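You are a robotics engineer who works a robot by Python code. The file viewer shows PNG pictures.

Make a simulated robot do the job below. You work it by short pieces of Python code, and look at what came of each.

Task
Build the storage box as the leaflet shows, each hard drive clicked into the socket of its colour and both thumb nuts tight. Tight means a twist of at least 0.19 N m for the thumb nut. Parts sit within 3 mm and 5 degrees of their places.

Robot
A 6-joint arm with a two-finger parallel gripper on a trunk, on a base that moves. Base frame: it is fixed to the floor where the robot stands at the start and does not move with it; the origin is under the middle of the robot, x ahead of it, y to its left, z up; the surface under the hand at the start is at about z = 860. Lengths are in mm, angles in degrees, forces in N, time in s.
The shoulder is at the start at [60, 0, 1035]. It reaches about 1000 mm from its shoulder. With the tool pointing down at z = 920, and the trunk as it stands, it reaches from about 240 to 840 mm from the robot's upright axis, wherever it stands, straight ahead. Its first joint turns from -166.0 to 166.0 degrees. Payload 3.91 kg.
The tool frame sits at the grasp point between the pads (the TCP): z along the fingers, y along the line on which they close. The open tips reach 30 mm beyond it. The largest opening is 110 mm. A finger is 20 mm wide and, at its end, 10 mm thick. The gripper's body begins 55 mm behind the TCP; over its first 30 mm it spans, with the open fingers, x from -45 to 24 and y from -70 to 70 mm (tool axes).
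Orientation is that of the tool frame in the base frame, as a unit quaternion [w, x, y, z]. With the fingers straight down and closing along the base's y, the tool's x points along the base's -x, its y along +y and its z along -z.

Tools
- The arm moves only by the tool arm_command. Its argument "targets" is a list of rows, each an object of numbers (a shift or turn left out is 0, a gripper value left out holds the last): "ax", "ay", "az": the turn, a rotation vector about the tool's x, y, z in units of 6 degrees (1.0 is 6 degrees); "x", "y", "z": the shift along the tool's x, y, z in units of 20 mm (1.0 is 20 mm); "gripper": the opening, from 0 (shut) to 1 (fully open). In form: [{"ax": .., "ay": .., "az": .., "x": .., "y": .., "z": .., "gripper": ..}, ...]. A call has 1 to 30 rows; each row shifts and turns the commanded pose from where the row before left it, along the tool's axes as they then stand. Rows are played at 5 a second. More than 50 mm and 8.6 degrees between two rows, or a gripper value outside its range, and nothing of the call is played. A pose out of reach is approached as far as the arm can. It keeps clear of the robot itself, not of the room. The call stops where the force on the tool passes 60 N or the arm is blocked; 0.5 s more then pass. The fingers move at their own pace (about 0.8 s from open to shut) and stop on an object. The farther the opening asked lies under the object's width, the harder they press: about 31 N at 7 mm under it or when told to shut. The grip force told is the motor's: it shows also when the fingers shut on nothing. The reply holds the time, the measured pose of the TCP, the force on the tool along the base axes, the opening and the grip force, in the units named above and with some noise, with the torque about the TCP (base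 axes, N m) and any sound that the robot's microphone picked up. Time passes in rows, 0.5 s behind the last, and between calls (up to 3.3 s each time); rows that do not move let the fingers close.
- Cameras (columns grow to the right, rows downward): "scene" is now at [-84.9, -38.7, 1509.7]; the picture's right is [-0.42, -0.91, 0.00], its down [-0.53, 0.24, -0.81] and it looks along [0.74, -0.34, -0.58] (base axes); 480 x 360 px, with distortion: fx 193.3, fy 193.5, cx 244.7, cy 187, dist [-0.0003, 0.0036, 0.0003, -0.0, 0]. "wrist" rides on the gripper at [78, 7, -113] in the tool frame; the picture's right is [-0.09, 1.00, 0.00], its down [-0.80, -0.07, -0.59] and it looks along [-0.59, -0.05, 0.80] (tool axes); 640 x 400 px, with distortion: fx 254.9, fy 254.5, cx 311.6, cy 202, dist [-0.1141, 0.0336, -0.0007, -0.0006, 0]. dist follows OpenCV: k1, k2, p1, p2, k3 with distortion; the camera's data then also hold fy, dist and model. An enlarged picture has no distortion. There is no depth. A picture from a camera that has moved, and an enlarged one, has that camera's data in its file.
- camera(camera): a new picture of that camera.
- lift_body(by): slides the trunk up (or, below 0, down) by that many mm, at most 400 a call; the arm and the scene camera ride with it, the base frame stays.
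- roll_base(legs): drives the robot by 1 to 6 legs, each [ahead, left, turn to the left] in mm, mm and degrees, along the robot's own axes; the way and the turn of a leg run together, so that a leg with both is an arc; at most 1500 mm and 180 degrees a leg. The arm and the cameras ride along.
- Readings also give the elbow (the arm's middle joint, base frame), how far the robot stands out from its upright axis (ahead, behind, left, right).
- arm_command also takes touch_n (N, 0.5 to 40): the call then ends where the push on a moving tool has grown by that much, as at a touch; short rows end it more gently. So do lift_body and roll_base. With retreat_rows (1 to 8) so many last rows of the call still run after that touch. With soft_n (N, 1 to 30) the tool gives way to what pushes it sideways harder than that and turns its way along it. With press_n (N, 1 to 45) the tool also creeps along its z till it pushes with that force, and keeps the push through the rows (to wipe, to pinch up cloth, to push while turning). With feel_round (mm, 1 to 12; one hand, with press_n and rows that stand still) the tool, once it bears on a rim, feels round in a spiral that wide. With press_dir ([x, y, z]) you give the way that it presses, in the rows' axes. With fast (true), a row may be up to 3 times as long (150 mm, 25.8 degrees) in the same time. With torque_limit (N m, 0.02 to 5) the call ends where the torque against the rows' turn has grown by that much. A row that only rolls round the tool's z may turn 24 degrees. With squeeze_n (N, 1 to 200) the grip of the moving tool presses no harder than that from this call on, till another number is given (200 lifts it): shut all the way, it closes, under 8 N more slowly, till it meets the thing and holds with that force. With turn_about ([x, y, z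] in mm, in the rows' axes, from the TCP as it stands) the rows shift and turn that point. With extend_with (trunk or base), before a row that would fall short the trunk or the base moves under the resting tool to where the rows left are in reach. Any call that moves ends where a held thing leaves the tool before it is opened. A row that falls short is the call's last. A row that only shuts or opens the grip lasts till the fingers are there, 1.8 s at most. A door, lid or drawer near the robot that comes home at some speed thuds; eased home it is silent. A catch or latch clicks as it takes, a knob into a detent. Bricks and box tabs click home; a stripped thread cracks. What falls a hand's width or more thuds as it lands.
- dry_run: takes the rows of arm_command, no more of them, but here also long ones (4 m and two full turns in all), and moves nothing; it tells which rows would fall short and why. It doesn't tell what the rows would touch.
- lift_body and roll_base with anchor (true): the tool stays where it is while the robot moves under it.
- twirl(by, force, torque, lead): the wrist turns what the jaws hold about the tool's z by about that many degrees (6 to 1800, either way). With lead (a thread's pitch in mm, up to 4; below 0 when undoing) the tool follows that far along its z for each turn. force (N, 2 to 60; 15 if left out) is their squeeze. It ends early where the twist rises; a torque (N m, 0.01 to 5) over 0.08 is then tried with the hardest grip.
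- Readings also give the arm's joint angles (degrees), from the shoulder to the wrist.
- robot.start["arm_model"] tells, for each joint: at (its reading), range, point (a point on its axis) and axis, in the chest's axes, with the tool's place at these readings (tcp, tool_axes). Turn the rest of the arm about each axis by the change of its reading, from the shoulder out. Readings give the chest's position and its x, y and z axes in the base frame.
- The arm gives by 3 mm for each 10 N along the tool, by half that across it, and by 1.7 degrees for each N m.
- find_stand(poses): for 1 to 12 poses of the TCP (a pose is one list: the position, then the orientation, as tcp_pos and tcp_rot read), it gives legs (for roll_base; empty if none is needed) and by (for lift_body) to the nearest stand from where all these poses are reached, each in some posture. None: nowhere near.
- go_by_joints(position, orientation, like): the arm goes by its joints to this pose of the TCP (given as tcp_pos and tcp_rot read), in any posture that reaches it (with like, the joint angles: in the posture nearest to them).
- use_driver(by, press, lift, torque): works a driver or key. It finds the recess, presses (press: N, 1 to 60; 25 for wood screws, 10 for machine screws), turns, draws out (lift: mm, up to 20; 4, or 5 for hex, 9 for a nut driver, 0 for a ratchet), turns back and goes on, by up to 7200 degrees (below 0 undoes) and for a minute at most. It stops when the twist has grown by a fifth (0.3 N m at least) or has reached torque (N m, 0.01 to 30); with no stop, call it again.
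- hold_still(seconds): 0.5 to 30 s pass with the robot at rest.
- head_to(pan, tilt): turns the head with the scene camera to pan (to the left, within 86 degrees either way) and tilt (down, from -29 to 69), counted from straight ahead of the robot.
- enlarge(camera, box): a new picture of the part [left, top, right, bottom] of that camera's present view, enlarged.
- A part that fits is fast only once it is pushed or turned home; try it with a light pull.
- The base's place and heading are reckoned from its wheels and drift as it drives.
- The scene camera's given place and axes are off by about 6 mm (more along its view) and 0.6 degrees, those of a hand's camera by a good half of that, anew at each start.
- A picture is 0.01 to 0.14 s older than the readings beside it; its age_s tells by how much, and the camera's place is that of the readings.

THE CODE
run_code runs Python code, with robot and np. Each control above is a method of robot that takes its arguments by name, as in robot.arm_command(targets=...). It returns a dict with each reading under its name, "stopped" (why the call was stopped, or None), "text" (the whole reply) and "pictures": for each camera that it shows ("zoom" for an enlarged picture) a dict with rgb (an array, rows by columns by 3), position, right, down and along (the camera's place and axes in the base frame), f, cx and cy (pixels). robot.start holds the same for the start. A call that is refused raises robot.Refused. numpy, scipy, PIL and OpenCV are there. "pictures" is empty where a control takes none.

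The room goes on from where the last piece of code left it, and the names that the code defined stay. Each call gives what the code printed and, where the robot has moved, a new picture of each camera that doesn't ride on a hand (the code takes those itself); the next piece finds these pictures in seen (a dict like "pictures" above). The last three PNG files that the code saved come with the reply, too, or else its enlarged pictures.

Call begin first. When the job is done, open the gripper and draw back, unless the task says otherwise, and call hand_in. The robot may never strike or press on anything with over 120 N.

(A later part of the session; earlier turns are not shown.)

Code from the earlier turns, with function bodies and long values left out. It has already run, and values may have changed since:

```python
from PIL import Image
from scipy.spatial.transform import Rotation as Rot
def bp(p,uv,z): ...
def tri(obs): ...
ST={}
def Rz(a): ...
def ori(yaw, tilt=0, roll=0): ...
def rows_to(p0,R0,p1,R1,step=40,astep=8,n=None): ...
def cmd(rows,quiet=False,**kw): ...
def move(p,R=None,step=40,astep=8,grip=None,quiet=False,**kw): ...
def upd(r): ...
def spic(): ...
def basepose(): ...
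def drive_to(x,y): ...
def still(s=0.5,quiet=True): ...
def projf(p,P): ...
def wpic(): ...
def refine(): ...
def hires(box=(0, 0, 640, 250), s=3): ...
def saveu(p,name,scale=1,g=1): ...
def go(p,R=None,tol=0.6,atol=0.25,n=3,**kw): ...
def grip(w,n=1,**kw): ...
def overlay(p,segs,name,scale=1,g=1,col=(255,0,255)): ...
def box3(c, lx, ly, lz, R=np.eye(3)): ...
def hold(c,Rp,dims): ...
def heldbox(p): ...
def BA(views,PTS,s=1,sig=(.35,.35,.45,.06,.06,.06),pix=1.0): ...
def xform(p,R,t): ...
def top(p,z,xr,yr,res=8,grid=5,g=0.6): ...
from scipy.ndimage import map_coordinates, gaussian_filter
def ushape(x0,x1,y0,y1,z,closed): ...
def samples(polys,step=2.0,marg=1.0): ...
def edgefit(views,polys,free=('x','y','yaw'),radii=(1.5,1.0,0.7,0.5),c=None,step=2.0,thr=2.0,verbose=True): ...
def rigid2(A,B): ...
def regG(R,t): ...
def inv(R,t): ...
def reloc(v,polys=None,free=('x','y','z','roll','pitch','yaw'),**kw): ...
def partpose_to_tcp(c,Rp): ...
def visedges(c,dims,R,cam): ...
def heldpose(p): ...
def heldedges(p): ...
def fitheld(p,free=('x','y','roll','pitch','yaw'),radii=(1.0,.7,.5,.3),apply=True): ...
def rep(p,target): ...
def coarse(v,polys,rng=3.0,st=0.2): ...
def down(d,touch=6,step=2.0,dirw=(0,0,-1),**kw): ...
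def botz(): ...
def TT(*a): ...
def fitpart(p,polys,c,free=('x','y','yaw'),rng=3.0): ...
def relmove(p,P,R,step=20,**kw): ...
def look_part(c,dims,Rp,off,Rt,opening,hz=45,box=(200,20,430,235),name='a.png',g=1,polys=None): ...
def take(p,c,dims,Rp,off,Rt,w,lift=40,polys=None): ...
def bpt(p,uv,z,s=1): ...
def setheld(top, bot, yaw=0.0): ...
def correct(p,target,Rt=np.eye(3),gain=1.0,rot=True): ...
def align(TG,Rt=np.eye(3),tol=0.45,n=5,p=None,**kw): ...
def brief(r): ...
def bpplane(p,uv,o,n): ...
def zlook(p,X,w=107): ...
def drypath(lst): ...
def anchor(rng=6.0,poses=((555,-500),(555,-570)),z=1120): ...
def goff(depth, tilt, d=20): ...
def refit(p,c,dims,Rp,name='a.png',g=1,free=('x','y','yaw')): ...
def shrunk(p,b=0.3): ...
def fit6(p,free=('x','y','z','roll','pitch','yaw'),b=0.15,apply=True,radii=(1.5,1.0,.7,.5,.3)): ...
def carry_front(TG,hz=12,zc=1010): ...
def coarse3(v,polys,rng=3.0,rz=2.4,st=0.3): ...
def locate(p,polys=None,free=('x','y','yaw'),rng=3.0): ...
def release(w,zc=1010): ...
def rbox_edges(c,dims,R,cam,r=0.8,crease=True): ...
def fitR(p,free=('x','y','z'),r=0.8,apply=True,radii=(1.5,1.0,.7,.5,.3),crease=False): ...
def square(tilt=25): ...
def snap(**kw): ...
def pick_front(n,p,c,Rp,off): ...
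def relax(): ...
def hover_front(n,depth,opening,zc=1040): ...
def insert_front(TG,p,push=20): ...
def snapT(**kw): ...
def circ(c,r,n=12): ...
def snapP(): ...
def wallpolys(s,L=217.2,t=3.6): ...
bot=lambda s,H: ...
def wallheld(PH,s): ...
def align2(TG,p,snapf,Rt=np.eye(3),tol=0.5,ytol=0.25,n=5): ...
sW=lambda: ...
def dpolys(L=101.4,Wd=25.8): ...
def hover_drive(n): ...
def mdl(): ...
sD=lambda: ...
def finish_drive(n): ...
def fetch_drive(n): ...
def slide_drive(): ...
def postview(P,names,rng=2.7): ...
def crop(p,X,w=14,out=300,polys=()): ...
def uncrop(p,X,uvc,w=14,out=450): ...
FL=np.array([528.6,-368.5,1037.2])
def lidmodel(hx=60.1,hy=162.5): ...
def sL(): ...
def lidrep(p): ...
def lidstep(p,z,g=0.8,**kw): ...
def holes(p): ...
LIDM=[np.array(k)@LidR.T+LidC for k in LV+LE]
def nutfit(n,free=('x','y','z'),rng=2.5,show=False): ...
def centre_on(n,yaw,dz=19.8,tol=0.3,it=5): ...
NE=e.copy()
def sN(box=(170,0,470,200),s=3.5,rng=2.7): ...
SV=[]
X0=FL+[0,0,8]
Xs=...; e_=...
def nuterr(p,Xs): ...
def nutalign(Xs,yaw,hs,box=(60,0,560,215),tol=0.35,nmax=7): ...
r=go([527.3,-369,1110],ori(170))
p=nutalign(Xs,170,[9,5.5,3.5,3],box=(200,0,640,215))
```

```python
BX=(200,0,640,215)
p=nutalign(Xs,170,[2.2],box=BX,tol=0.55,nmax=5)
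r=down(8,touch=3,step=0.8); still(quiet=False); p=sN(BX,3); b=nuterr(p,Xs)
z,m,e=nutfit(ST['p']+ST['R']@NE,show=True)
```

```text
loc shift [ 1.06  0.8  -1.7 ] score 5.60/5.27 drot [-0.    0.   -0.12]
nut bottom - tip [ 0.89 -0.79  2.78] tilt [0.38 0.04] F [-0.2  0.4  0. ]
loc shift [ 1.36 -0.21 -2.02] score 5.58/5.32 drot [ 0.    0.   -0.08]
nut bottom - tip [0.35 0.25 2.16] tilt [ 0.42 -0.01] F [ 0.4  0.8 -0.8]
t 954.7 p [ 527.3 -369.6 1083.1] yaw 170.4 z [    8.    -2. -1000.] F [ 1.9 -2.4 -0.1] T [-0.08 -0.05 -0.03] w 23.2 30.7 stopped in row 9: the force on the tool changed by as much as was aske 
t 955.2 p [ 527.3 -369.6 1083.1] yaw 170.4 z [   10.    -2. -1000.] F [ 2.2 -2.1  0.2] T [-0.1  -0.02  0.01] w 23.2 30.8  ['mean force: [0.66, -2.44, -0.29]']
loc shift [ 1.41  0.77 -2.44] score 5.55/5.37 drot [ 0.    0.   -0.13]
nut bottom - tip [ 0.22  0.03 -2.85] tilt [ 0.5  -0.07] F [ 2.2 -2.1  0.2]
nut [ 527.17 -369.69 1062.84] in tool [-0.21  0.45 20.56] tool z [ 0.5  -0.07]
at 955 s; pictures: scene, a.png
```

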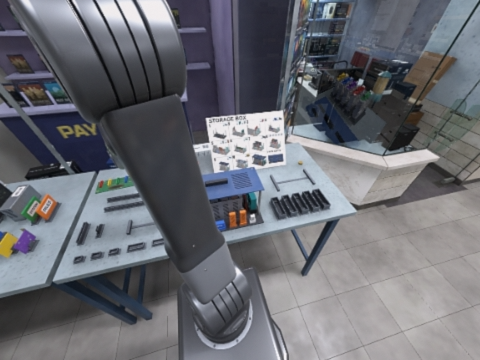

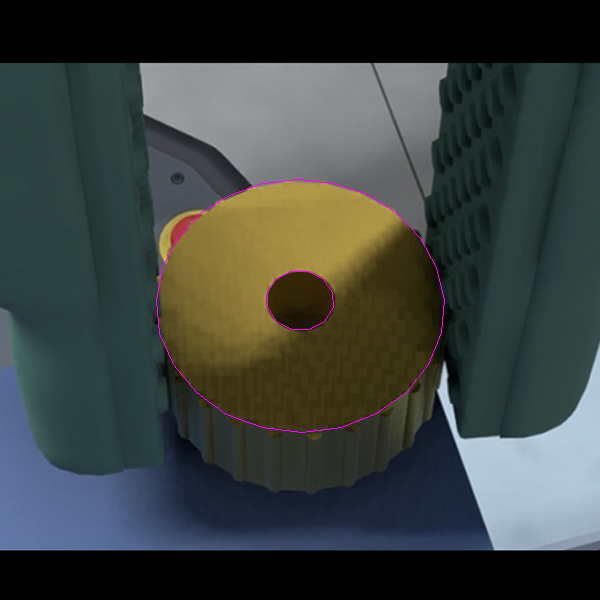

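```python
r=cmd([{}]*6,press_n=5,soft_n=1.5); print(r['text']); p=sN(BX,3); b=nuterr(p,Xs)
z,m,e=nutfit(ST['p']+ST['R']@NE,show=False)
s_=spic(); uv=projf(s_,FL+[0,0,10])[0]; print(uv)
```

```text
t 956.5 p [ 526.9 -369.3 1082.6] yaw 170.4 z [    8.    -2. -1000.] F [-0.3 -1.   4.2] T [-0.06 -0.01 -0.06] w 23.2 30.5  ['mean force: [0.3, -2.03, 3.3]']
clock: 956.5
tcp_pos: [439.3, -485.5, 1082.6]
tcp_rot: [0.001, 0.976, -0.216, 0.004]
wrist_force: [-0.6, -0.9, 4.2]
mean force: [0.3, -2.03, 3.3]
torque: [-0.06, 0.01, -0.06]
grip_width: 23.2
gripper_force: 30.5
joint angles: [-27.0, 18.8, 0.0, 106.4, -0.3, 54.4, -142.3]
elbow: [166.1, -480.2, 1537.0]
joints allow a turn about the tool's z of: [310.0, -30.0]
trunk travel left (down, up): [-527.0, 13.0]
robot x, y, heading: [17.3, -482.6, -14.4]
stands out: [510.0, 280.0, 280.0, 280.0]
chest position: [17.8, -484.9, 1112.7]
chest axes: [[0.9684, -0.2493, -0.0002], [0.2493, 0.9684, -0.0002], [0.0002, 0.0002, 1.0]]
head pan, tilt: [-15.0, 44.9]
loc shift [ 1.25 -0.15 -2.23] score 5.55/5.17 drot [-0.   -0.   -0.13]
nut bottom - tip [ 0.3  -0.29 -4.33] tilt [ 0.43 -0.12] F [-0.3 -1.   4.2]
nut [ 527.94 -369.2  1061.31] in tool [ 0.32  0.49 20.39] tool z [ 0.43 -0.12]
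[174.02 202.45]
at 957 s; pictures: scene, 2628_zoom.png, 2629_zoom.png, 2631_zoom.png
```

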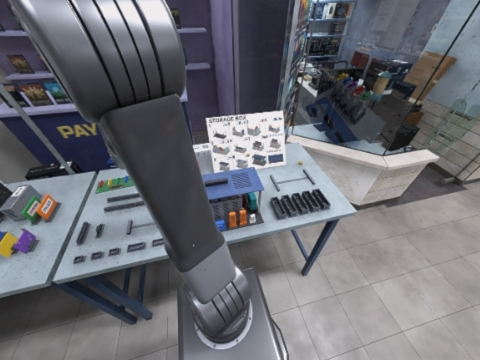

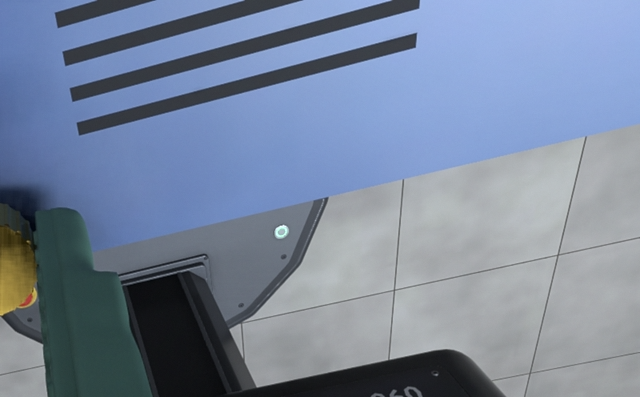

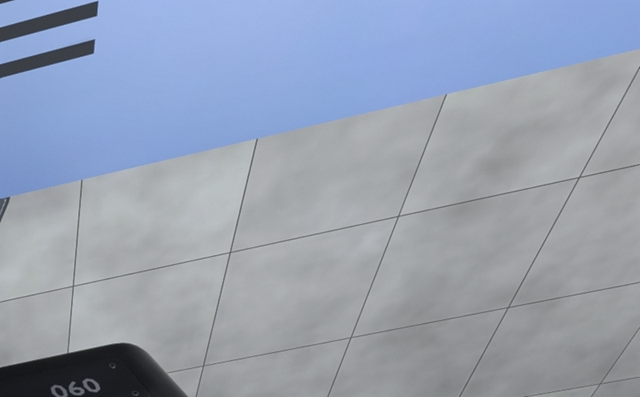

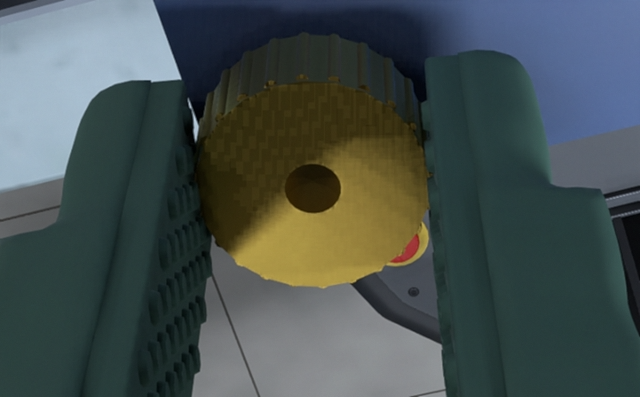

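```python
r=cmd([dict(az=2.0)]*24+[{},{}],press_n=5,soft_n=2,torque_limit=0.25); print(r['text'])
p=sN((60,0,640,215),3); b=nuterr(p,Xs)
z,m,e=nutfit(ST['p']+ST['R']@NE,show=True)
```

```text
t 962.0 p [ 526.9 -369.9 1080.7] yaw -118.0 z [    4.     1. -1000.] F [0.2 1.  3.6] T [0.02 0.05 0.04] w 23.2 31.2  ['mean force: [0.04, 1.05, 4.01]']
clock: 962.0
tcp_pos: [439.1, -486.1, 1080.7]
tcp_rot: [0.001, 0.918, 0.396, 0.002]
wrist_force: [0.5, 0.9, 3.6]
mean force: [0.04, 1.05, 4.01]
torque: [0.03, 0.04, 0.04]
grip_width: 23.2
gripper_force: 31.2
joint angles: [-26.9, 18.9, 0.0, 106.5, -0.2, 54.3, 145.9]
elbow: [166.1, -480.2, 1537.0]
joints allow a turn about the tool's z of: [20.0, -310.0]
trunk travel left (down, up): [-527.0, 13.0]
robot x, y, heading: [17.3, -482.6, -14.4]
stands out: [475.0, 280.0, 280.0, 280.0]
chest position: [18.0, -484.6, 1112.7]
chest axes: [[0.9684, -0.2492, -0.0003], [0.2492, 0.9684, -0.0005], [0.0004, 0.0004, 1.0]]
head pan, tilt: [-15.0, 44.9]
loc shift [ 1.26  0.62 -2.16] score 5.79/5.44 drot [-0.   -0.   -0.14]
nut bottom - tip [ 0.31 -0.08 -5.25] tilt [ 0.35 -0.01] F [0.2 1.  3.6]
nut [ 527.8  -369.49 1060.68] in tool [ 0.29  0.48 20.04] tool z [ 0.35 -0.01]
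at 962 s; pictures: scene, a.png
```

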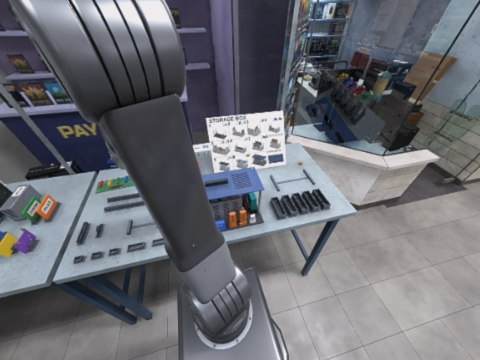

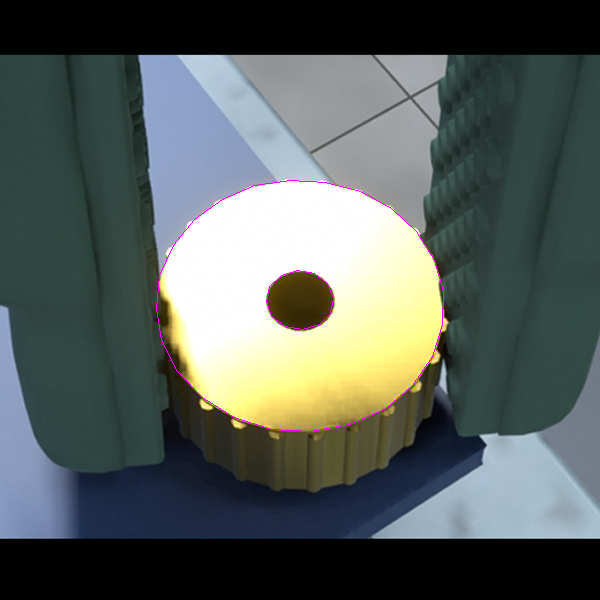

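```python
r=cmd([dict(z=-0.02)]*7+[{},{}],touch_n=9); print(r['text'][-400:])
p=sN((60,0,640,215),3); b=nuterr(p,Xs)
z,m,e=nutfit(ST['p']+ST['R']@NE,show=True)
```

```text
t 964.0 p [ 527.  -369.9 1080.7] yaw -118.0 z [    4.     1. -1000.] F [-0.8  2.1 -1.8] T [ 0.01  0.02 -0.02] w 23.2 30.9  ['mean force: [-0.15, 2.97, -2.25]']
.5, -0.1, 54.3, 145.8]
elbow: [166.1, -480.2, 1537.0]
joints allow a turn about the tool's z of: [20.0, -310.0]
trunk travel left (down, up): [-527.0, 13.0]
robot x, y, heading: [17.3, -482.7, -14.4]
stands out: [475.0, 280.0, 280.0, 280.0]
chest position: [18.3, -484.6, 1112.7]
chest axes: [[0.9684, -0.2494, -0.0005], [0.2494, 0.9684, -0.0007], [0.0006, 0.0005, 1.0]]
head pan, tilt: [-15.0, 44.9]
loc shift [ 1.24  0.59 -2.19] score 5.82/5.54 drot [-0.    0.   -0.12]
nut bottom - tip [ 0.31 -0.09 -5.28] tilt [ 0.34 -0.  ] F [-0.8  2.1 -1.8]
nut [ 527.81 -369.48 1060.61] in tool [ 0.28  0.47 20.11] tool z [ 0.34 -0.  ]
at 964 s; pictures: scene, a.png
```

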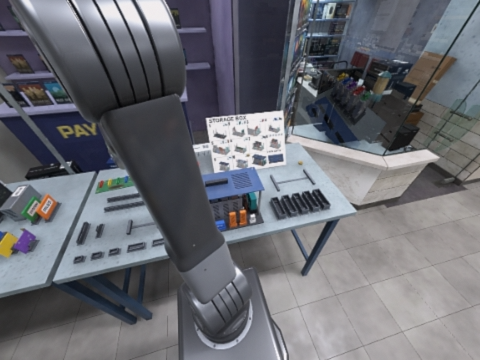

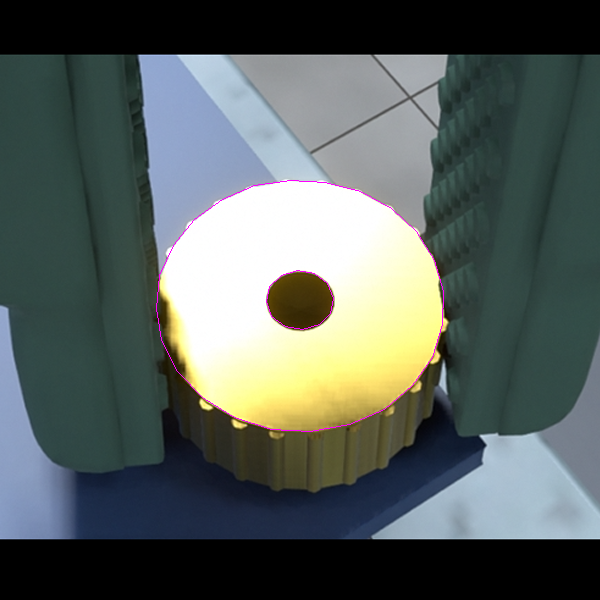

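```python
cmd([dict(z=0.02)]*2+[{}],quiet=True)
r=upd(robot.twirl(by=1500,force=15,torque=0.28,lead=0.8)); print(r['text'])
p=sN((60,0,640,215),3); b=nuterr(p,Xs)
z,m,e=nutfit(ST['p']+ST['R']@NE,show=True); print('nut top',p['tcp']+p['tR']@e)
```

```text
clock: 1031.6
tcp_pos: [440.6, -486.3, 1079.6]
tcp_rot: [0.001, 0.923, 0.386, -0.007]
wrist_force: [-0.8, 0.3, 0.3]
mean force: [-0.59, 0.19, -0.9]
torque: [-0.03, -0.01, 0.02]
grip_width: 38.0
gripper_force: 0.0
joint angles: [-27.0, 19.4, 0.0, 106.0, -0.3, 55.2, 147.3]
elbow: [169.3, -480.5, 1534.6]
trunk travel left (down, up): [-527.0, 13.0]
robot x, y, heading: [17.3, -482.7, -14.4]
stands out: [479.0, 280.0, 280.0, 280.0]
chest position: [18.3, -484.9, 1112.7]
chest axes: [[0.9684, -0.2494, -0.0005], [0.2494, 0.9684, -0.0004], [0.0006, 0.0003, 1.0]]
head pan, tilt: [-15.0, 44.9]
fingers rolled: 1080.0
strokes: 7
loc shift [ 1.09  0.92 -2.17] score 5.40/5.16 drot [ 0.   -0.   -0.17]
nut bottom - tip [ 0.33  0.05 -6.34] tilt [-0.52 -0.61] F [-0.9  0.1  0.3]
nut [ 528.09 -369.72 1058.33] in tool [ 0.05  0.45 21.31] tool z [-0.51 -0.61]
nut top [ 529.18 -368.8  1056.16]
at 1032 s; pictures: scene, a.png
```

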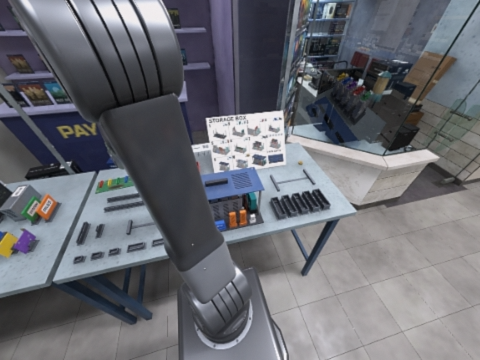

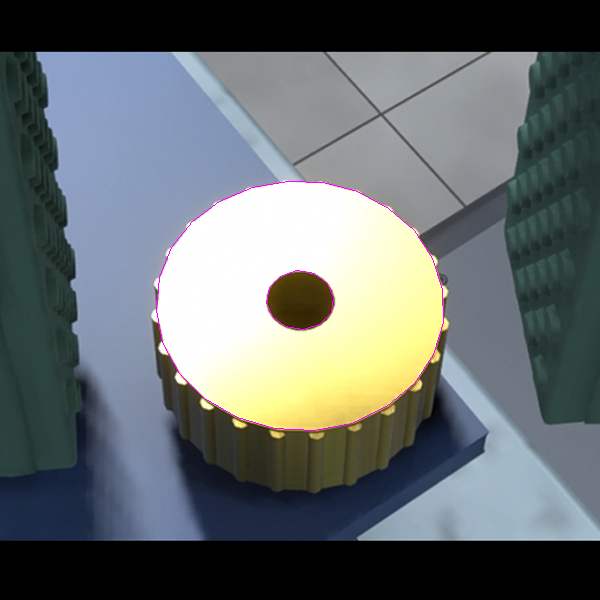

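```python
r=upd(robot.twirl(by=720,force=15,torque=0.28,lead=0.8)); print(r['text'])
p=sN((60,0,640,215),3); b=nuterr(p,Xs)
z,m,e=nutfit(ST['p']+ST['R']@NE,show=True); print('nut top',p['tcp']+p['tR']@e)
```

```text
clock: 1081.2
tcp_pos: [440.5, -486.4, 1079.9]
tcp_rot: [-0.002, 0.717, 0.697, -0.004]
wrist_force: [-1.0, -0.1, 0.2]
mean force: [-0.18, 0.59, -0.75]
torque: [0.04, 0.0, -0.05]
grip_width: 37.5
gripper_force: 0.1
joint angles: [-27.0, 19.4, 0.0, 106.0, -0.2, 55.2, 104.3]
elbow: [169.3, -480.5, 1534.6]
trunk travel left (down, up): [-527.0, 13.0]
robot x, y, heading: [17.3, -482.7, -14.4]
stands out: [470.0, 280.0, 280.0, 280.0]
chest position: [18.3, -484.9, 1112.7]
chest axes: [[0.9684, -0.2494, -0.0005], [0.2494, 0.9684, -0.0004], [0.0006, 0.0003, 1.0]]
head pan, tilt: [-15.0, 44.9]
fingers rolled: 456.0
strokes: 5
stopped: it turns too hard, or the strokes slip, at about 0.26 N m
loc shift [ 0.69  1.09 -2.04] score 4.15/3.88 drot [-0.   -0.   -0.13]
nut bottom - tip [-0.02  0.04 -6.02] tilt [-0.45 -0.34] F [-0.9 -0.4  0.2]
nut [ 527.97 -369.75 1058.12] in tool [ 0.29  0.39 21.71] tool z [-0.45 -0.34]
nut top [ 528.66 -368.65 1056.08]
at 1081 s; pictures: scene, a.png
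```

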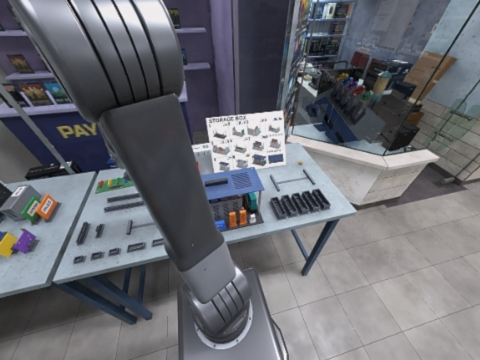

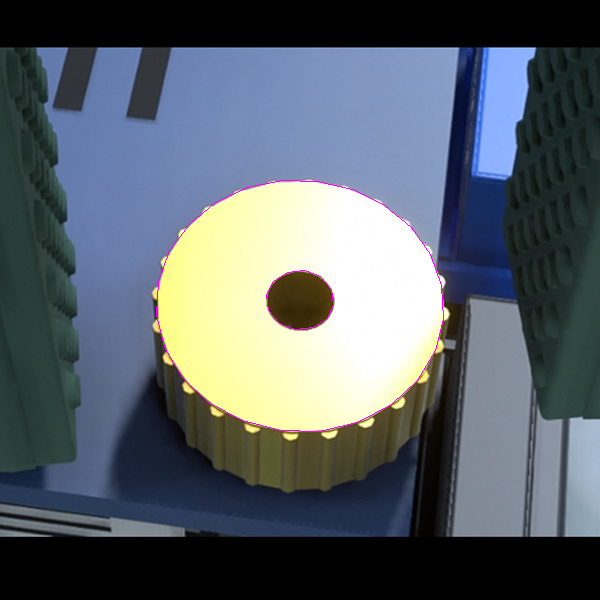

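```python
def tz(n=4):
    v=[]
    for i in range(n): still(0.5); v.append(ST['T'][2])
    return np.mean(v)
cmd(rows_to(z['tcp'],z['tR'],m+[0,0,18.3],ori(-75),step=2),quiet=True)
z,m,e=nutfit(m); t0=tz(); print('zero',t0)
grip(29,quiet=True); grip(0,n=2,squeeze_n=200); print('gripped',tz())
def tighten(t0,lim=0.27,step=1.5,nmax=16):
    tot=0
    for i in range(nmax):
        r=cmd([dict(az=step/6),{}],quiet=True); tot+=step; t=tz(3)-t0; print(tot,'j6',r['joint angles'][6],'Tz %.3f'%t,'F',ST['F'].round(1),[l for l in r['text'].split('\n') if 'heard' in l])
        if t>lim: break
    return t
tighten(t0)
```

```text
nut [ 527.75 -368.42 1057.94] in tool [ 0.34  0.22 18.08] tool z [ 0.12 -0.07]
zero 0.007499999999999998
t 1085.2 p [ 527.9 -368.5 1076. ] yaw -75.0 z [    1.    -3. -1000.] F [-2.4 -0.9  0.4] T [-0.04 -0.03  0.02] w 23.3 31.4  ['mean force: [-1.59, -0.39, 0.73]']
gripped 0.020000000000000007
1.5 j6 103.8 Tz 0.086 F [-1.6 -0.7  0.8] []
3.0 j6 105.3 Tz 0.062 F [-1.5 -2.9  0.9] []
4.5 j6 106.9 Tz 0.072 F [-1.8 -1.7 -0.8] []
6.0 j6 108.8 Tz 0.059 F [-2.  -1.3  0.1] []
7.5 j6 110.0 Tz 0.099 F [-2.3 -2.1  0.1] []
9.0 j6 111.3 Tz 0.086 F [-2.3 -2.6  1.4] []
10.5 j6 112.4 Tz 0.059 F [-1.3 -1.3  0.1] []
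12.0 j6 114.0 Tz 0.072 F [-1.1 -1.   1.2] []
13.5 j6 115.8 Tz 0.076 F [-1.6 -0.9  1.9] []
15.0 j6 117.3 Tz 0.102 F [-1.9 -0.9  1. ] []
16.5 j6 118.4 Tz 0.119 F [-1.3 -1.8  1.2] []
18.0 j6 120.3 Tz 0.079 F [-1.2  2.6  0.7] []
19.5 j6 121.8 Tz 0.052 F [-1.5 -2.   1. ] []
21.0 j6 123.3 Tz 0.102 F [-1.6 -1.   1.2] []
22.5 j6 124.8 Tz 0.109 F [-2.  -1.6  0.6] []
24.0 j6 126.7 Tz 0.102 F [-1.6 -1.6  1.2] []
at 1120 s; pictures: scene, 2681_zoom.png
```

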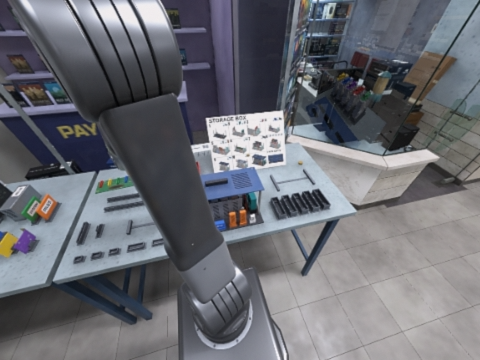

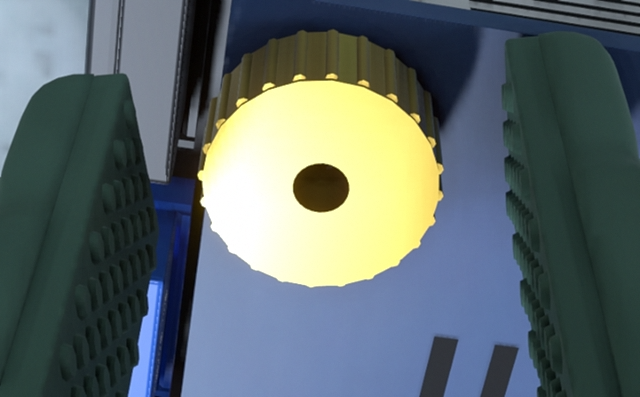

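```python
def ribphase(z,m):
    # angle (world, deg mod 15) of the ribs, from the camera-side of the knurl
    v=z['position']-m; a0=np.degrees(np.arctan2(v[1],v[0])); A=a0+np.arange(-45,45,0.25)
    g=z['rgb'].astype(float).mean(2); prof=np.zeros(len(A))
    for dz in np.linspace(-0.15,-0.05,2):
        for rr in (12.15,12.3):
            P=m+np.c_[rr*np.cos(np.radians(A)),rr*np.sin(np.radians(A)),np.full(len(A),dz)]; uv=projf(z,P); prof+=map_coordinates(g,[uv[:,1],uv[:,0]],order=1)
    prof-=gaussian_filter(prof,30); c=(prof*np.exp(1j*np.radians(A*24))).sum()
    yaw=np.degrees(np.arctan2(-z['tR'][1,0],-z['tR'][0,0]))
    return (np.degrees(np.angle(c))/24)%15, yaw, abs(c)/len(A)
zb,mb=z,m
z,m,e=nutfit(m)
print(ribphase(zb,mb),ribphase(z,m))
Image.fromarray(np.hstack([crop(zb,mb,20,600),crop(z,m,20,600)])).save('a.png')
```

```text
nut [ 527.75 -368.42 1058.67] in tool [-0.06  0.48 18.05] tool z [-0.15 -0.52]
(np.float64(3.658652149462082), np.float64(-74.99735651786493), np.float64(128.21844782801924)) (np.float64(12.089705080483121), np.float64(-98.79576631177837), np.float64(143.30990907404586))
at 1120 s; pictures: a.png
```

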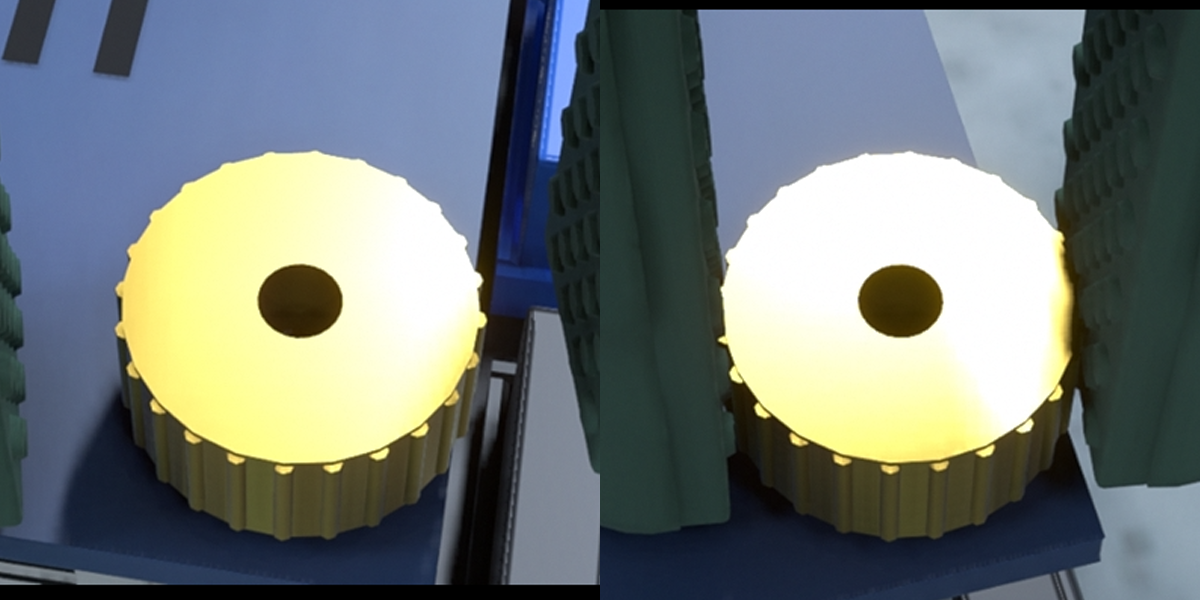

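```python
def nutq(m):
    import io,contextlib
    with contextlib.redirect_stdout(io.StringIO()): z,m,e=nutfit(m)
    return z,m,e
def tighten2(t0,m,lim=0.26,step=4,nmax=9):
    z,m,e=nutq(m); ph0,y0,_=ribphase(z,m); N=0; Y=0
    for i in range(nmax):
        r=cmd([dict(az=step/12)]*2,quiet=True); t1=ST['T'][2]-t0; t=tz(2)-t0
        z,m,e=nutq(m); ph,y,q=ribphase(z,m); dy=-((y-y0+180)%360-180); dn=-((ph-ph0+dy/2+7.5)%15-7.5-dy/2); N+=dn; Y+=dy; ph0,y0=ph,y
        print('hand %.1f nut %.1f'%(Y,N),'j6',r['joint angles'][6],'Tz %.3f then %.3f'%(t1,t),'F',ST['F'].round(1),'e',e.round(1),[l for l in r['text'].split('\n') if 'heard' in l])
        if t>lim or r['joint angles'][6]>163: break
    return t,m
t,m=tighten2(t0,m)
```

```text
hand 4.0 nut 1.0 j6 130.1 Tz 0.252 then 0.097 F [-1.   1.3  1.5] e [ 0.5  0.5 17.9] []
hand 8.1 nut 1.5 j6 134.3 Tz 0.202 then 0.102 F [-1.5 -0.1  0.6] e [-0.1  0.5 18. ] []
hand 12.1 nut 2.4 j6 138.2 Tz 0.192 then 0.102 F [-1.1  2.1  0.3] e [ 0.7  0.5 17.9] []
hand 16.1 nut 3.1 j6 142.5 Tz 0.092 then 0.077 F [-1.5  1.8  0.7] e [ 0.2  0.5 17.5] []
hand 19.9 nut 2.9 j6 146.6 Tz 0.072 then 0.067 F [-1.2 -0.2  0.7] e [ 0.2  0.5 17.5] []
hand 23.9 nut 2.4 j6 150.5 Tz 0.082 then 0.052 F [-1.2 -0.6  0.4] e [ 0.5  0.5 17.6] []
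hand 28.1 nut 3.5 j6 154.8 Tz 0.202 then 0.112 F [-0.5  1.3  2.2] e [-0.   0.5 17.4] []
hand 32.1 nut 4.8 j6 158.4 Tz 0.292 then 0.087 F [-1.3 -1.3 -0.7] e [ 0.7  0.6 17. ] []
hand 36.0 nut 6.0 j6 163.0 Tz 0.112 then 0.082 F [ 1.1  1.6 -0.2] e [-0.   0.6 17.5] []
at 1134 s; pictures: scene, 2795_zoom.png, 2800_zoom.png, 2805_zoom.png
```

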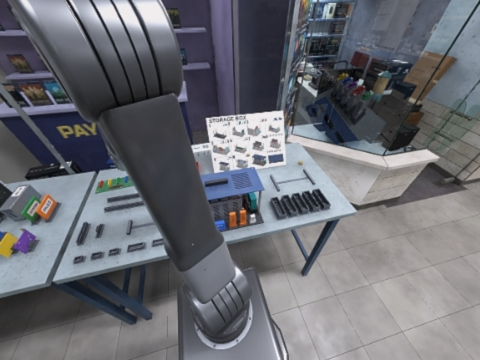

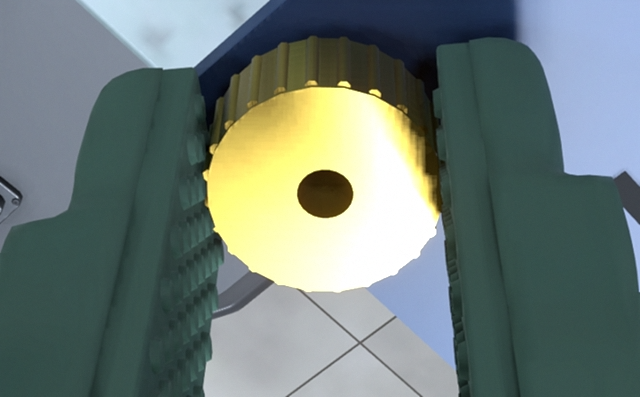

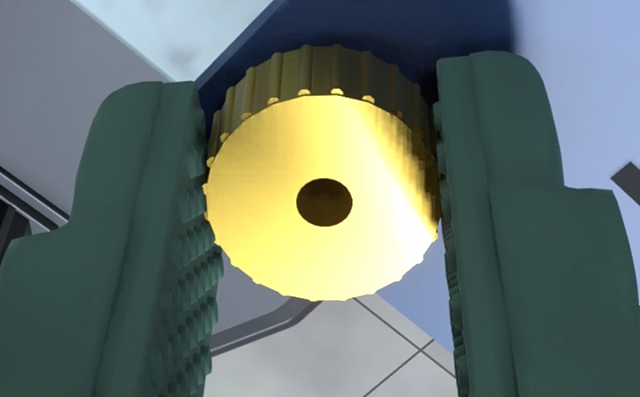

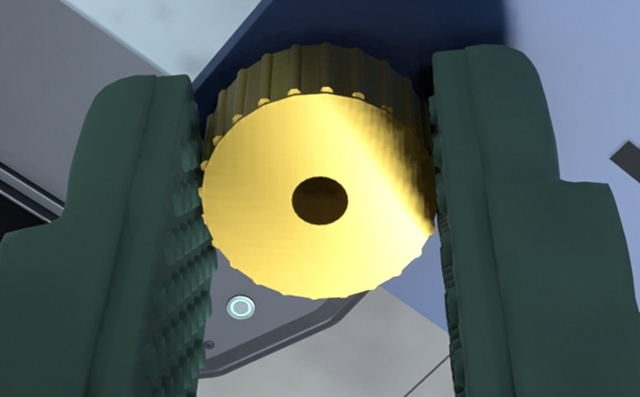

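```python
def regrip(m,yaw,dz=17.5):
    grip(36,n=2,quiet=True); refine()
    move(m+[0,0,dz],ori(yaw),astep=8,quiet=True); z,m,e=nutq(m)
    cmd(rows_to(z['tcp'],z['tR'],m+[0,0,dz],ori(yaw),step=2),quiet=True); z,m,e=nutq(m)
    grip(29,quiet=True); grip(0,n=2,quiet=True); z,m,e=nutq(m); print('regrip e',e.round(2),'w',ST['w'],'F',ST['F'].round(1),'phase %.1f'%ribphase(z,m)[0]); return m
def ttest(m,lim,deg=12,rowdeg=2):
    z,m,e=nutq(m); ph0,y0,_=ribphase(z,m)
    r=cmd([dict(az=rowdeg/6)]*int(deg/rowdeg),quiet=True,torque_limit=lim); t1=ST['T'][2]
    z,m,e=nutq(m); ph,y,q=ribphase(z,m); dy=-((y-y0+180)%360-180); dn=-((ph-ph0+5+7.5)%15-7.5-5)
    print('lim',lim,'hand %.1f nut %.1f'%(dy,dn),'Tz %.2f'%t1,'stopped:',r['stopped'],[l for l in r['text'].split('\n') if 'heard' in l]); return m
m=regrip(m,-20)
for lim in (0.2,0.2,0.25,0.3):
    m=ttest(m,lim); still(1.5)
```

```text
regrip e [-0.29  0.49 18.29] w 23.8 F [-1.9 -3.7  0.7] phase 13.4
t 1141.5 p [ 527.3 -369.5 1076.1] yaw -21.3 z [   -6.    -4. -1000.] F [ 0.7 -1.1  0.7] T [-0.01  0.03  0.03] w 23.8 30.5 stopped in row 3: the torque grew by the amount asked; the commanded p 
lim 0.2 hand 1.0 nut 0.1 Tz 0.03 stopped: stopped in row 3: the torque grew by the amount asked; the commanded pose is now the measured one []
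t 1143.8 p [ 526.9 -369.3 1076.1] yaw -22.9 z [   -6.    -6. -1000.] F [-2.5 -1.5  0.3] T [ 0.01  0.01 -0.09] w 23.9 30.6 stopped in row 3: the torque grew by the amount asked; the commanded p 
lim 0.2 hand 1.5 nut 0.0 Tz -0.09 stopped: stopped in row 3: the torque grew by the amount asked; the commanded pose is now the measured one []
lim 0.25 hand 11.7 nut 0.7 Tz 0.12 stopped: None []
t 1150.9 p [ 527.3 -369.4 1076. ] yaw -45.1 z [   -4.     1. -1000.] F [-0.2  2.9  0.7] T [ 0.03  0.05 -0.01] w 23.2 30.8 stopped in row 6: the torque grew by the amount asked; the commanded p 
lim 0.3 hand 10.8 nut 2.2 Tz -0.01 stopped: stopped in row 6: the torque grew by the amount asked; the commanded pose is now the measured one []
at 1152 s; pictures: scene, 2835_zoom.png, 2838_zoom.png, 2841_zoom.png
```

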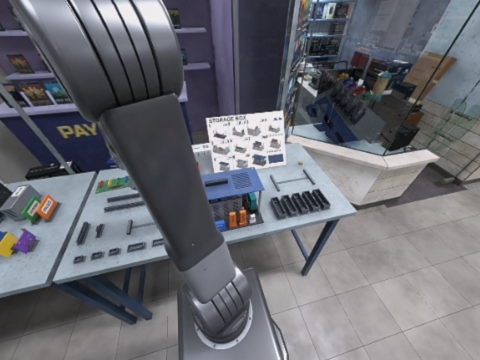

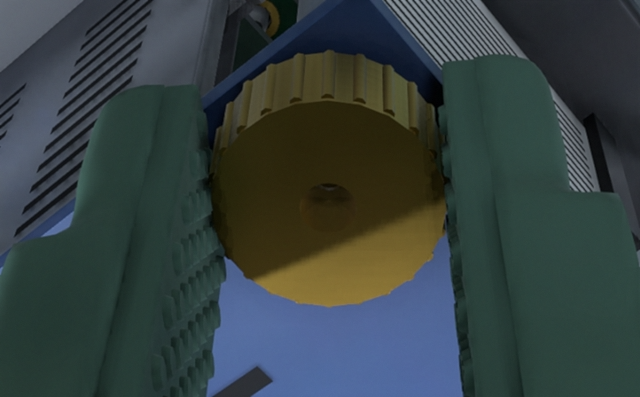

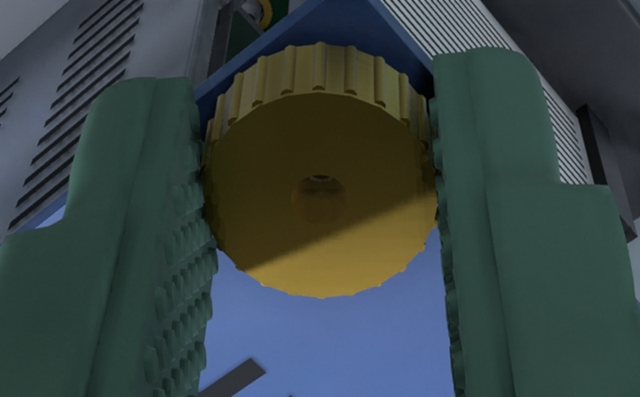

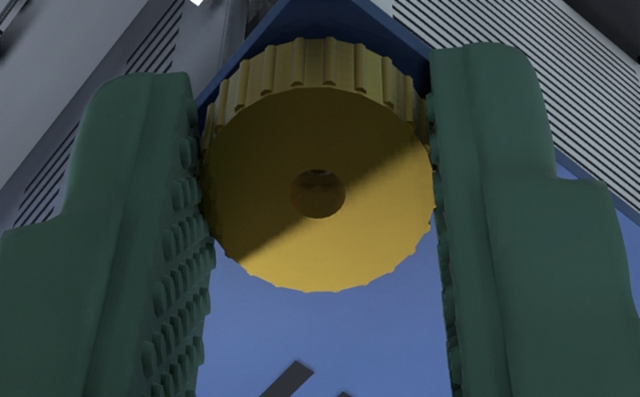

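```python
for lim in (0.3,0.3,0.23):
    m=ttest(m,lim); still(1.0)
grip(40,n=2); down(45,touch=6,step=5,dirw=(0,0,1)); move([528,-369,1135],ori(0),quiet=True); still()
p=sN((60,0,560,215),3); overlay(p,LIDM,'a.png',0.9)
drypath([([700,-700,1135],ori(0)),([833,-1051,1135],ori(0)),([833,-1051,896],ori(0))])
```

```text
t 1153.3 p [ 528.1 -368.8 1075.9] yaw -46.0 z [   -1.     4. -1000.] F [-0.5  1.9  1. ] T [ 0.05  0.04 -0.04] w 23.2 31.1 stopped in row 3: the torque grew by the amount asked; the commanded p 
lim 0.3 hand 1.1 nut 0.4 Tz -0.04 stopped: stopped in row 3: the torque grew by the amount asked; the commanded pose is now the measured one []
t 1155.2 p [ 528.  -368.5 1075.9] yaw -47.0 z [   -4.     1. -1000.] F [-1.3 -0.5  1.6] T [ 0.06 -0.09 -0.02] w 23.5 31.1 stopped in row 3: the torque grew by the amount asked; the commanded p 
lim 0.3 hand 1.0 nut 0.2 Tz -0.02 stopped: stopped in row 3: the torque grew by the amount asked; the commanded pose is now the measured one []
t 1156.9 p [ 527.9 -368.5 1075.9] yaw -47.6 z [   -6.    -0. -1000.] F [-1.7  0.4  0.3] T [-0.03  0.03 -0.03] w 23.5 31.0 stopped in row 2: the torque grew by the amount asked; the commanded p 
lim 0.23 hand 0.6 nut 0.5 Tz -0.03 stopped: stopped in row 2: the torque grew by the amount asked; the commanded pose is now the measured one []
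t 1158.7 p [ 527.1 -367.5 1075.9] yaw -47.5 z [   -2.     1. -1000.] F [ 0.  -0.9 -0.5] T [ 0.01 -0.02 -0.02] w 40.0 0.0  ['mean force: [-0.77, -0.3, 0.26]']
t 1161.0 p [ 527.3 -368.5 1121.8] yaw -47.5 z [   -2.     1. -1000.] F [-0.4  0.7  0.6] T [-0.02  0.01  0.01] w 40.0 0.0  
loc shift [ 1.59 -0.88 -2.48] score 4.19/4.04 drot [ 0.   -0.   -0.12]
would fall short: row 5, 6, 7, 8, 9 (row 5: joint 3 at its end (1 is at the shoulder); short by 5.0 mm and 0.0 degrees; no clear posture reaches the last pose from here; it does with the base 200.0 mm ahead and 0.0 to the left; with extend_with the robot looks for a place from which the rows are in reach)
at 1163 s; pictures: scene, a.png
```

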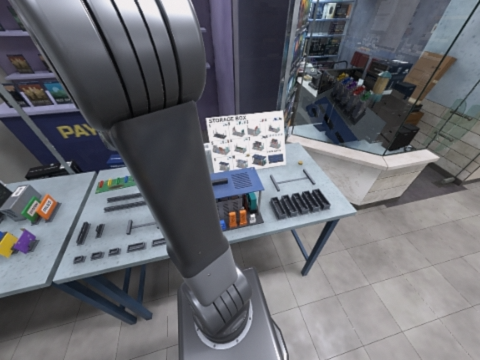

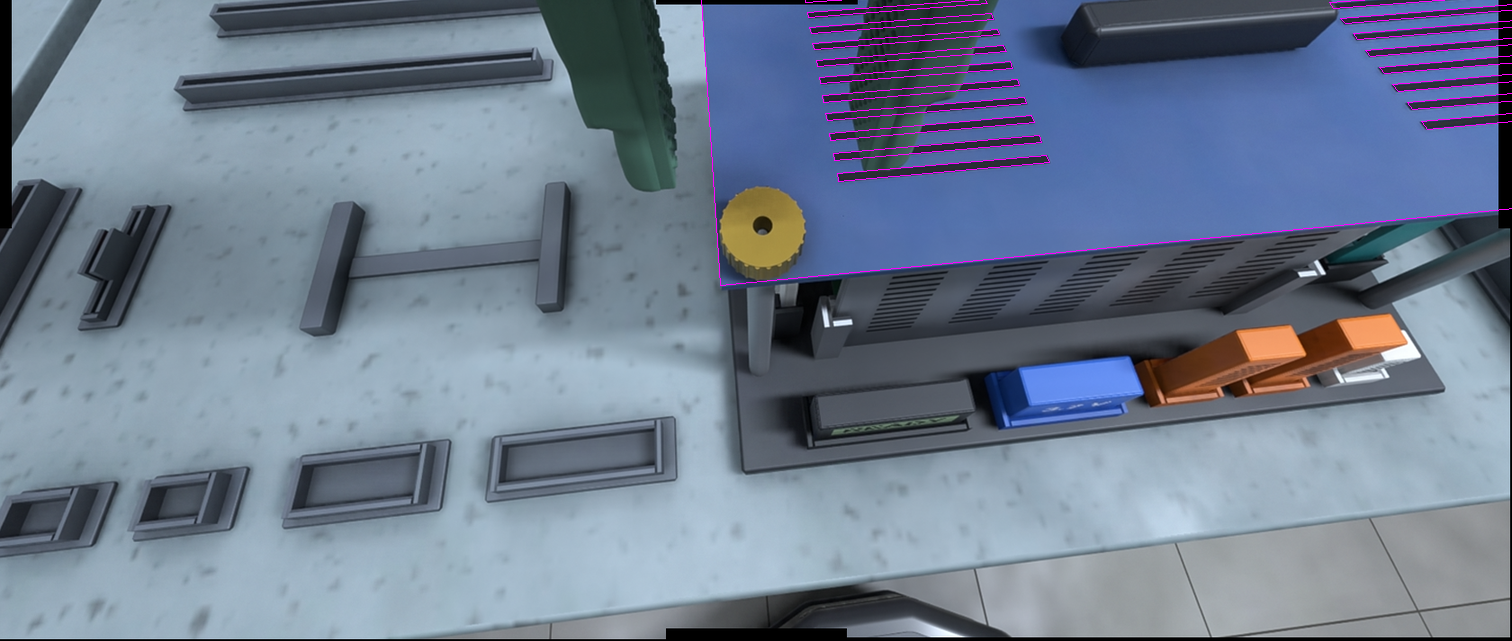

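```python
move([560,-400,1160],ori(0),quiet=True)
print(basepose()); r=drive_to(118,-850); print(r['text'])
still(); move([590,-640,1135],ori(0),quiet=True); still()
p=hires((100,0,560,215),3); overlay(p,LIDM,'a.png',0.9)
```

```text
(np.float64(119.16507533658657), np.float64(-477.99855977066085), np.float64(0.9131625686535987))
t 1166.3 p [ 559.9 -772.9 1159.4] yaw 0.0 z [    2.     0. -1000.] F [0.1 0.4 0.4] T [-0.01 -0.01 -0.02] w 40.0 0.0  
base [ 117.2 -857.9    0.5]
clock: 1166.3
tcp_pos: [364.5, -883.5, 1159.4]
tcp_rot: [0.001, 0.133, 0.991, 0.0]
wrist_force: [0.2, 0.4, 0.4]
torque: [-0.01, -0.01, -0.02]
grip_width: 40.0
gripper_force: 0.0
joint angles: [-20.5, 15.1, 0.0, 95.8, 0.0, 68.9, 21.0]
elbow: [39.6, -853.3, 1538.6]
trunk travel left (down, up): [-527.0, 13.0]
robot x, y, heading: [-84.9, -848.6, -14.8]
stands out: [488.0, 280.0, 280.0, 280.0]
chest position: [-80.5, -843.1, 1112.5]
chest axes: [[0.9674, -0.2532, -0.0005], [0.2532, 0.9674, -0.0009], [0.0007, 0.0007, 1.0]]
head pan, tilt: [-15.0, 44.9]
at 1169 s; pictures: scene, a.png
```

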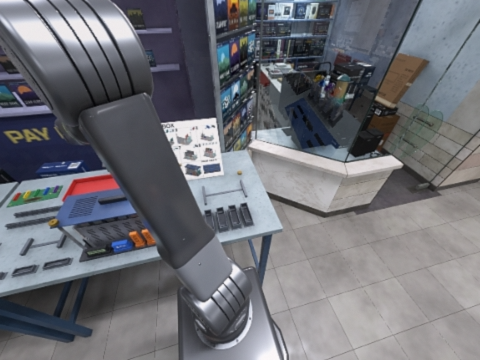

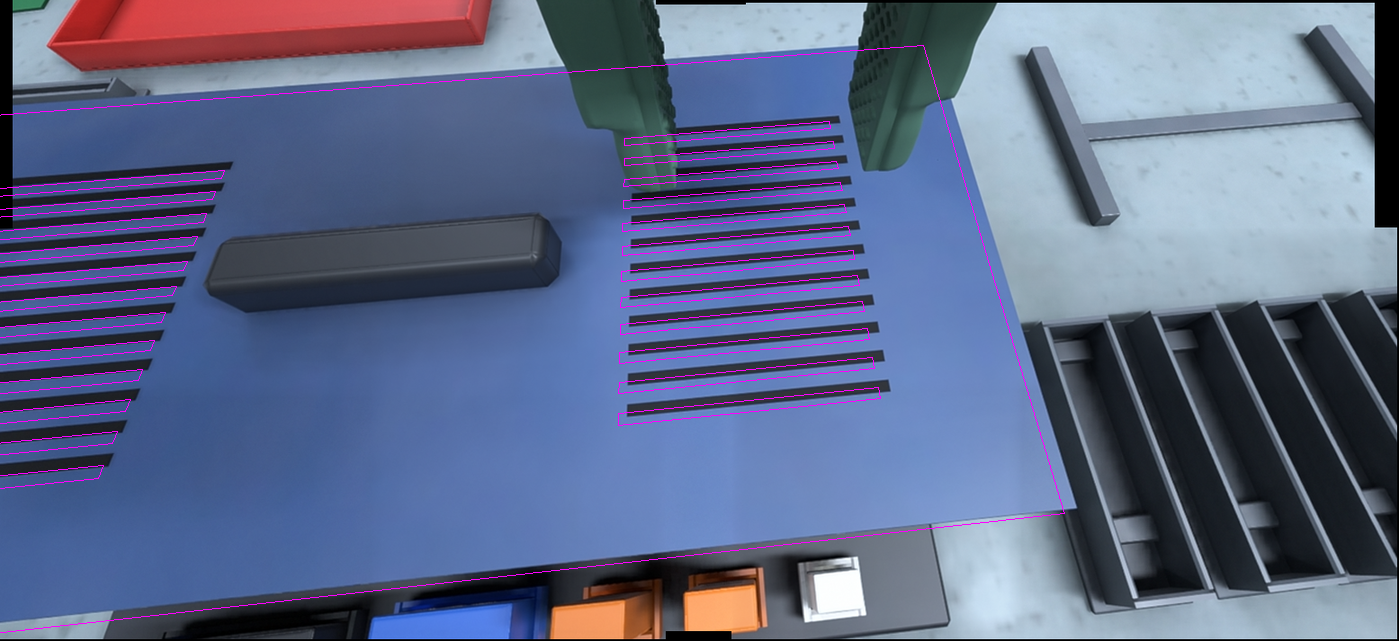

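```python
best=None
for dy in (-1.0,-.7,-.4,0,.4):
    R=Rz(dy); c=np.array([588,-600,0.]); q=xform(p,R,c-R@c); d,s1,s2=coarse(q,LIDM,5,0.4)
    if best is None or s1>best[0]: best=(s1,xform(q,np.eye(3),-d),dy,d)
print(best[0],best[2:]); q=locate(best[1],LIDM,rng=2.4)
R=q['tR']@p['tR'].T; t=q['tcp']-R@p['tcp']; print('shift',q['tcp']-p['tcp'],np.degrees(Rot.from_matrix(R).as_rotvec())); t[2]=0
regG(R,t); still(); overlay(q,LIDM,'a.png',0.9)
drypath([([700,-900,1135],ori(0)),([833,-1051,1050],ori(0)),([833,-1051,896],ori(0))])
```

```text
4.6211874228333905 (0.4, array([ 2.2, -3.8,  0. ]))
loc shift [ 0.64 -0.84 -1.82] score 5.11/4.78 drot [ 0.    0.   -0.14]
shift [-1.28  2.98 -1.82] [-0.   -0.    0.26]
every row is in reach
at 1169 s; pictures: scene, a.png
```

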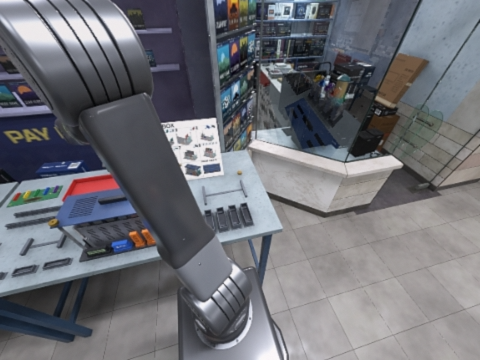

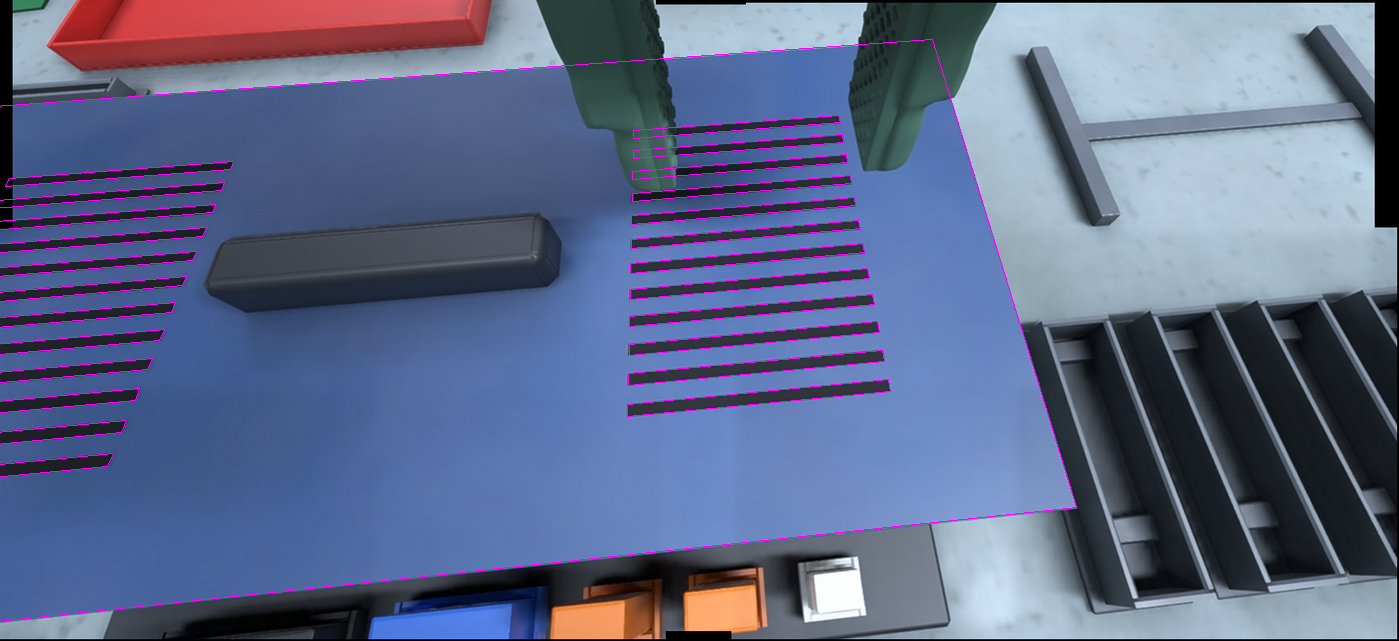

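```python
move([690,-900,1135],ori(0),quiet=True,grip=40); move([720,-1051,1060],ori(0),quiet=True); go([830,-1052,980],ori(0),step=25,touch_n=8); still()
p=wpic(); saveu(p,'b.png',2)
z,m2,e=nutfit(np.array([830.5,-1050,876.3]),rng=6,show=True)
```

```text
t 1181.5 p [  829.5 -1050.3   981.1] yaw -0.1 z [   -4.    -3. -1000.] F [-0.2 -0.4 -0.4] T [-0.04  0.02  0.01] w 40.0 0.3  
nut [  830.63 -1049.74   876.84] in tool [ -0.78   0.87 104.56] tool z [-0.09  0.01]
at 1182 s; pictures: scene, b.png, a.png
```

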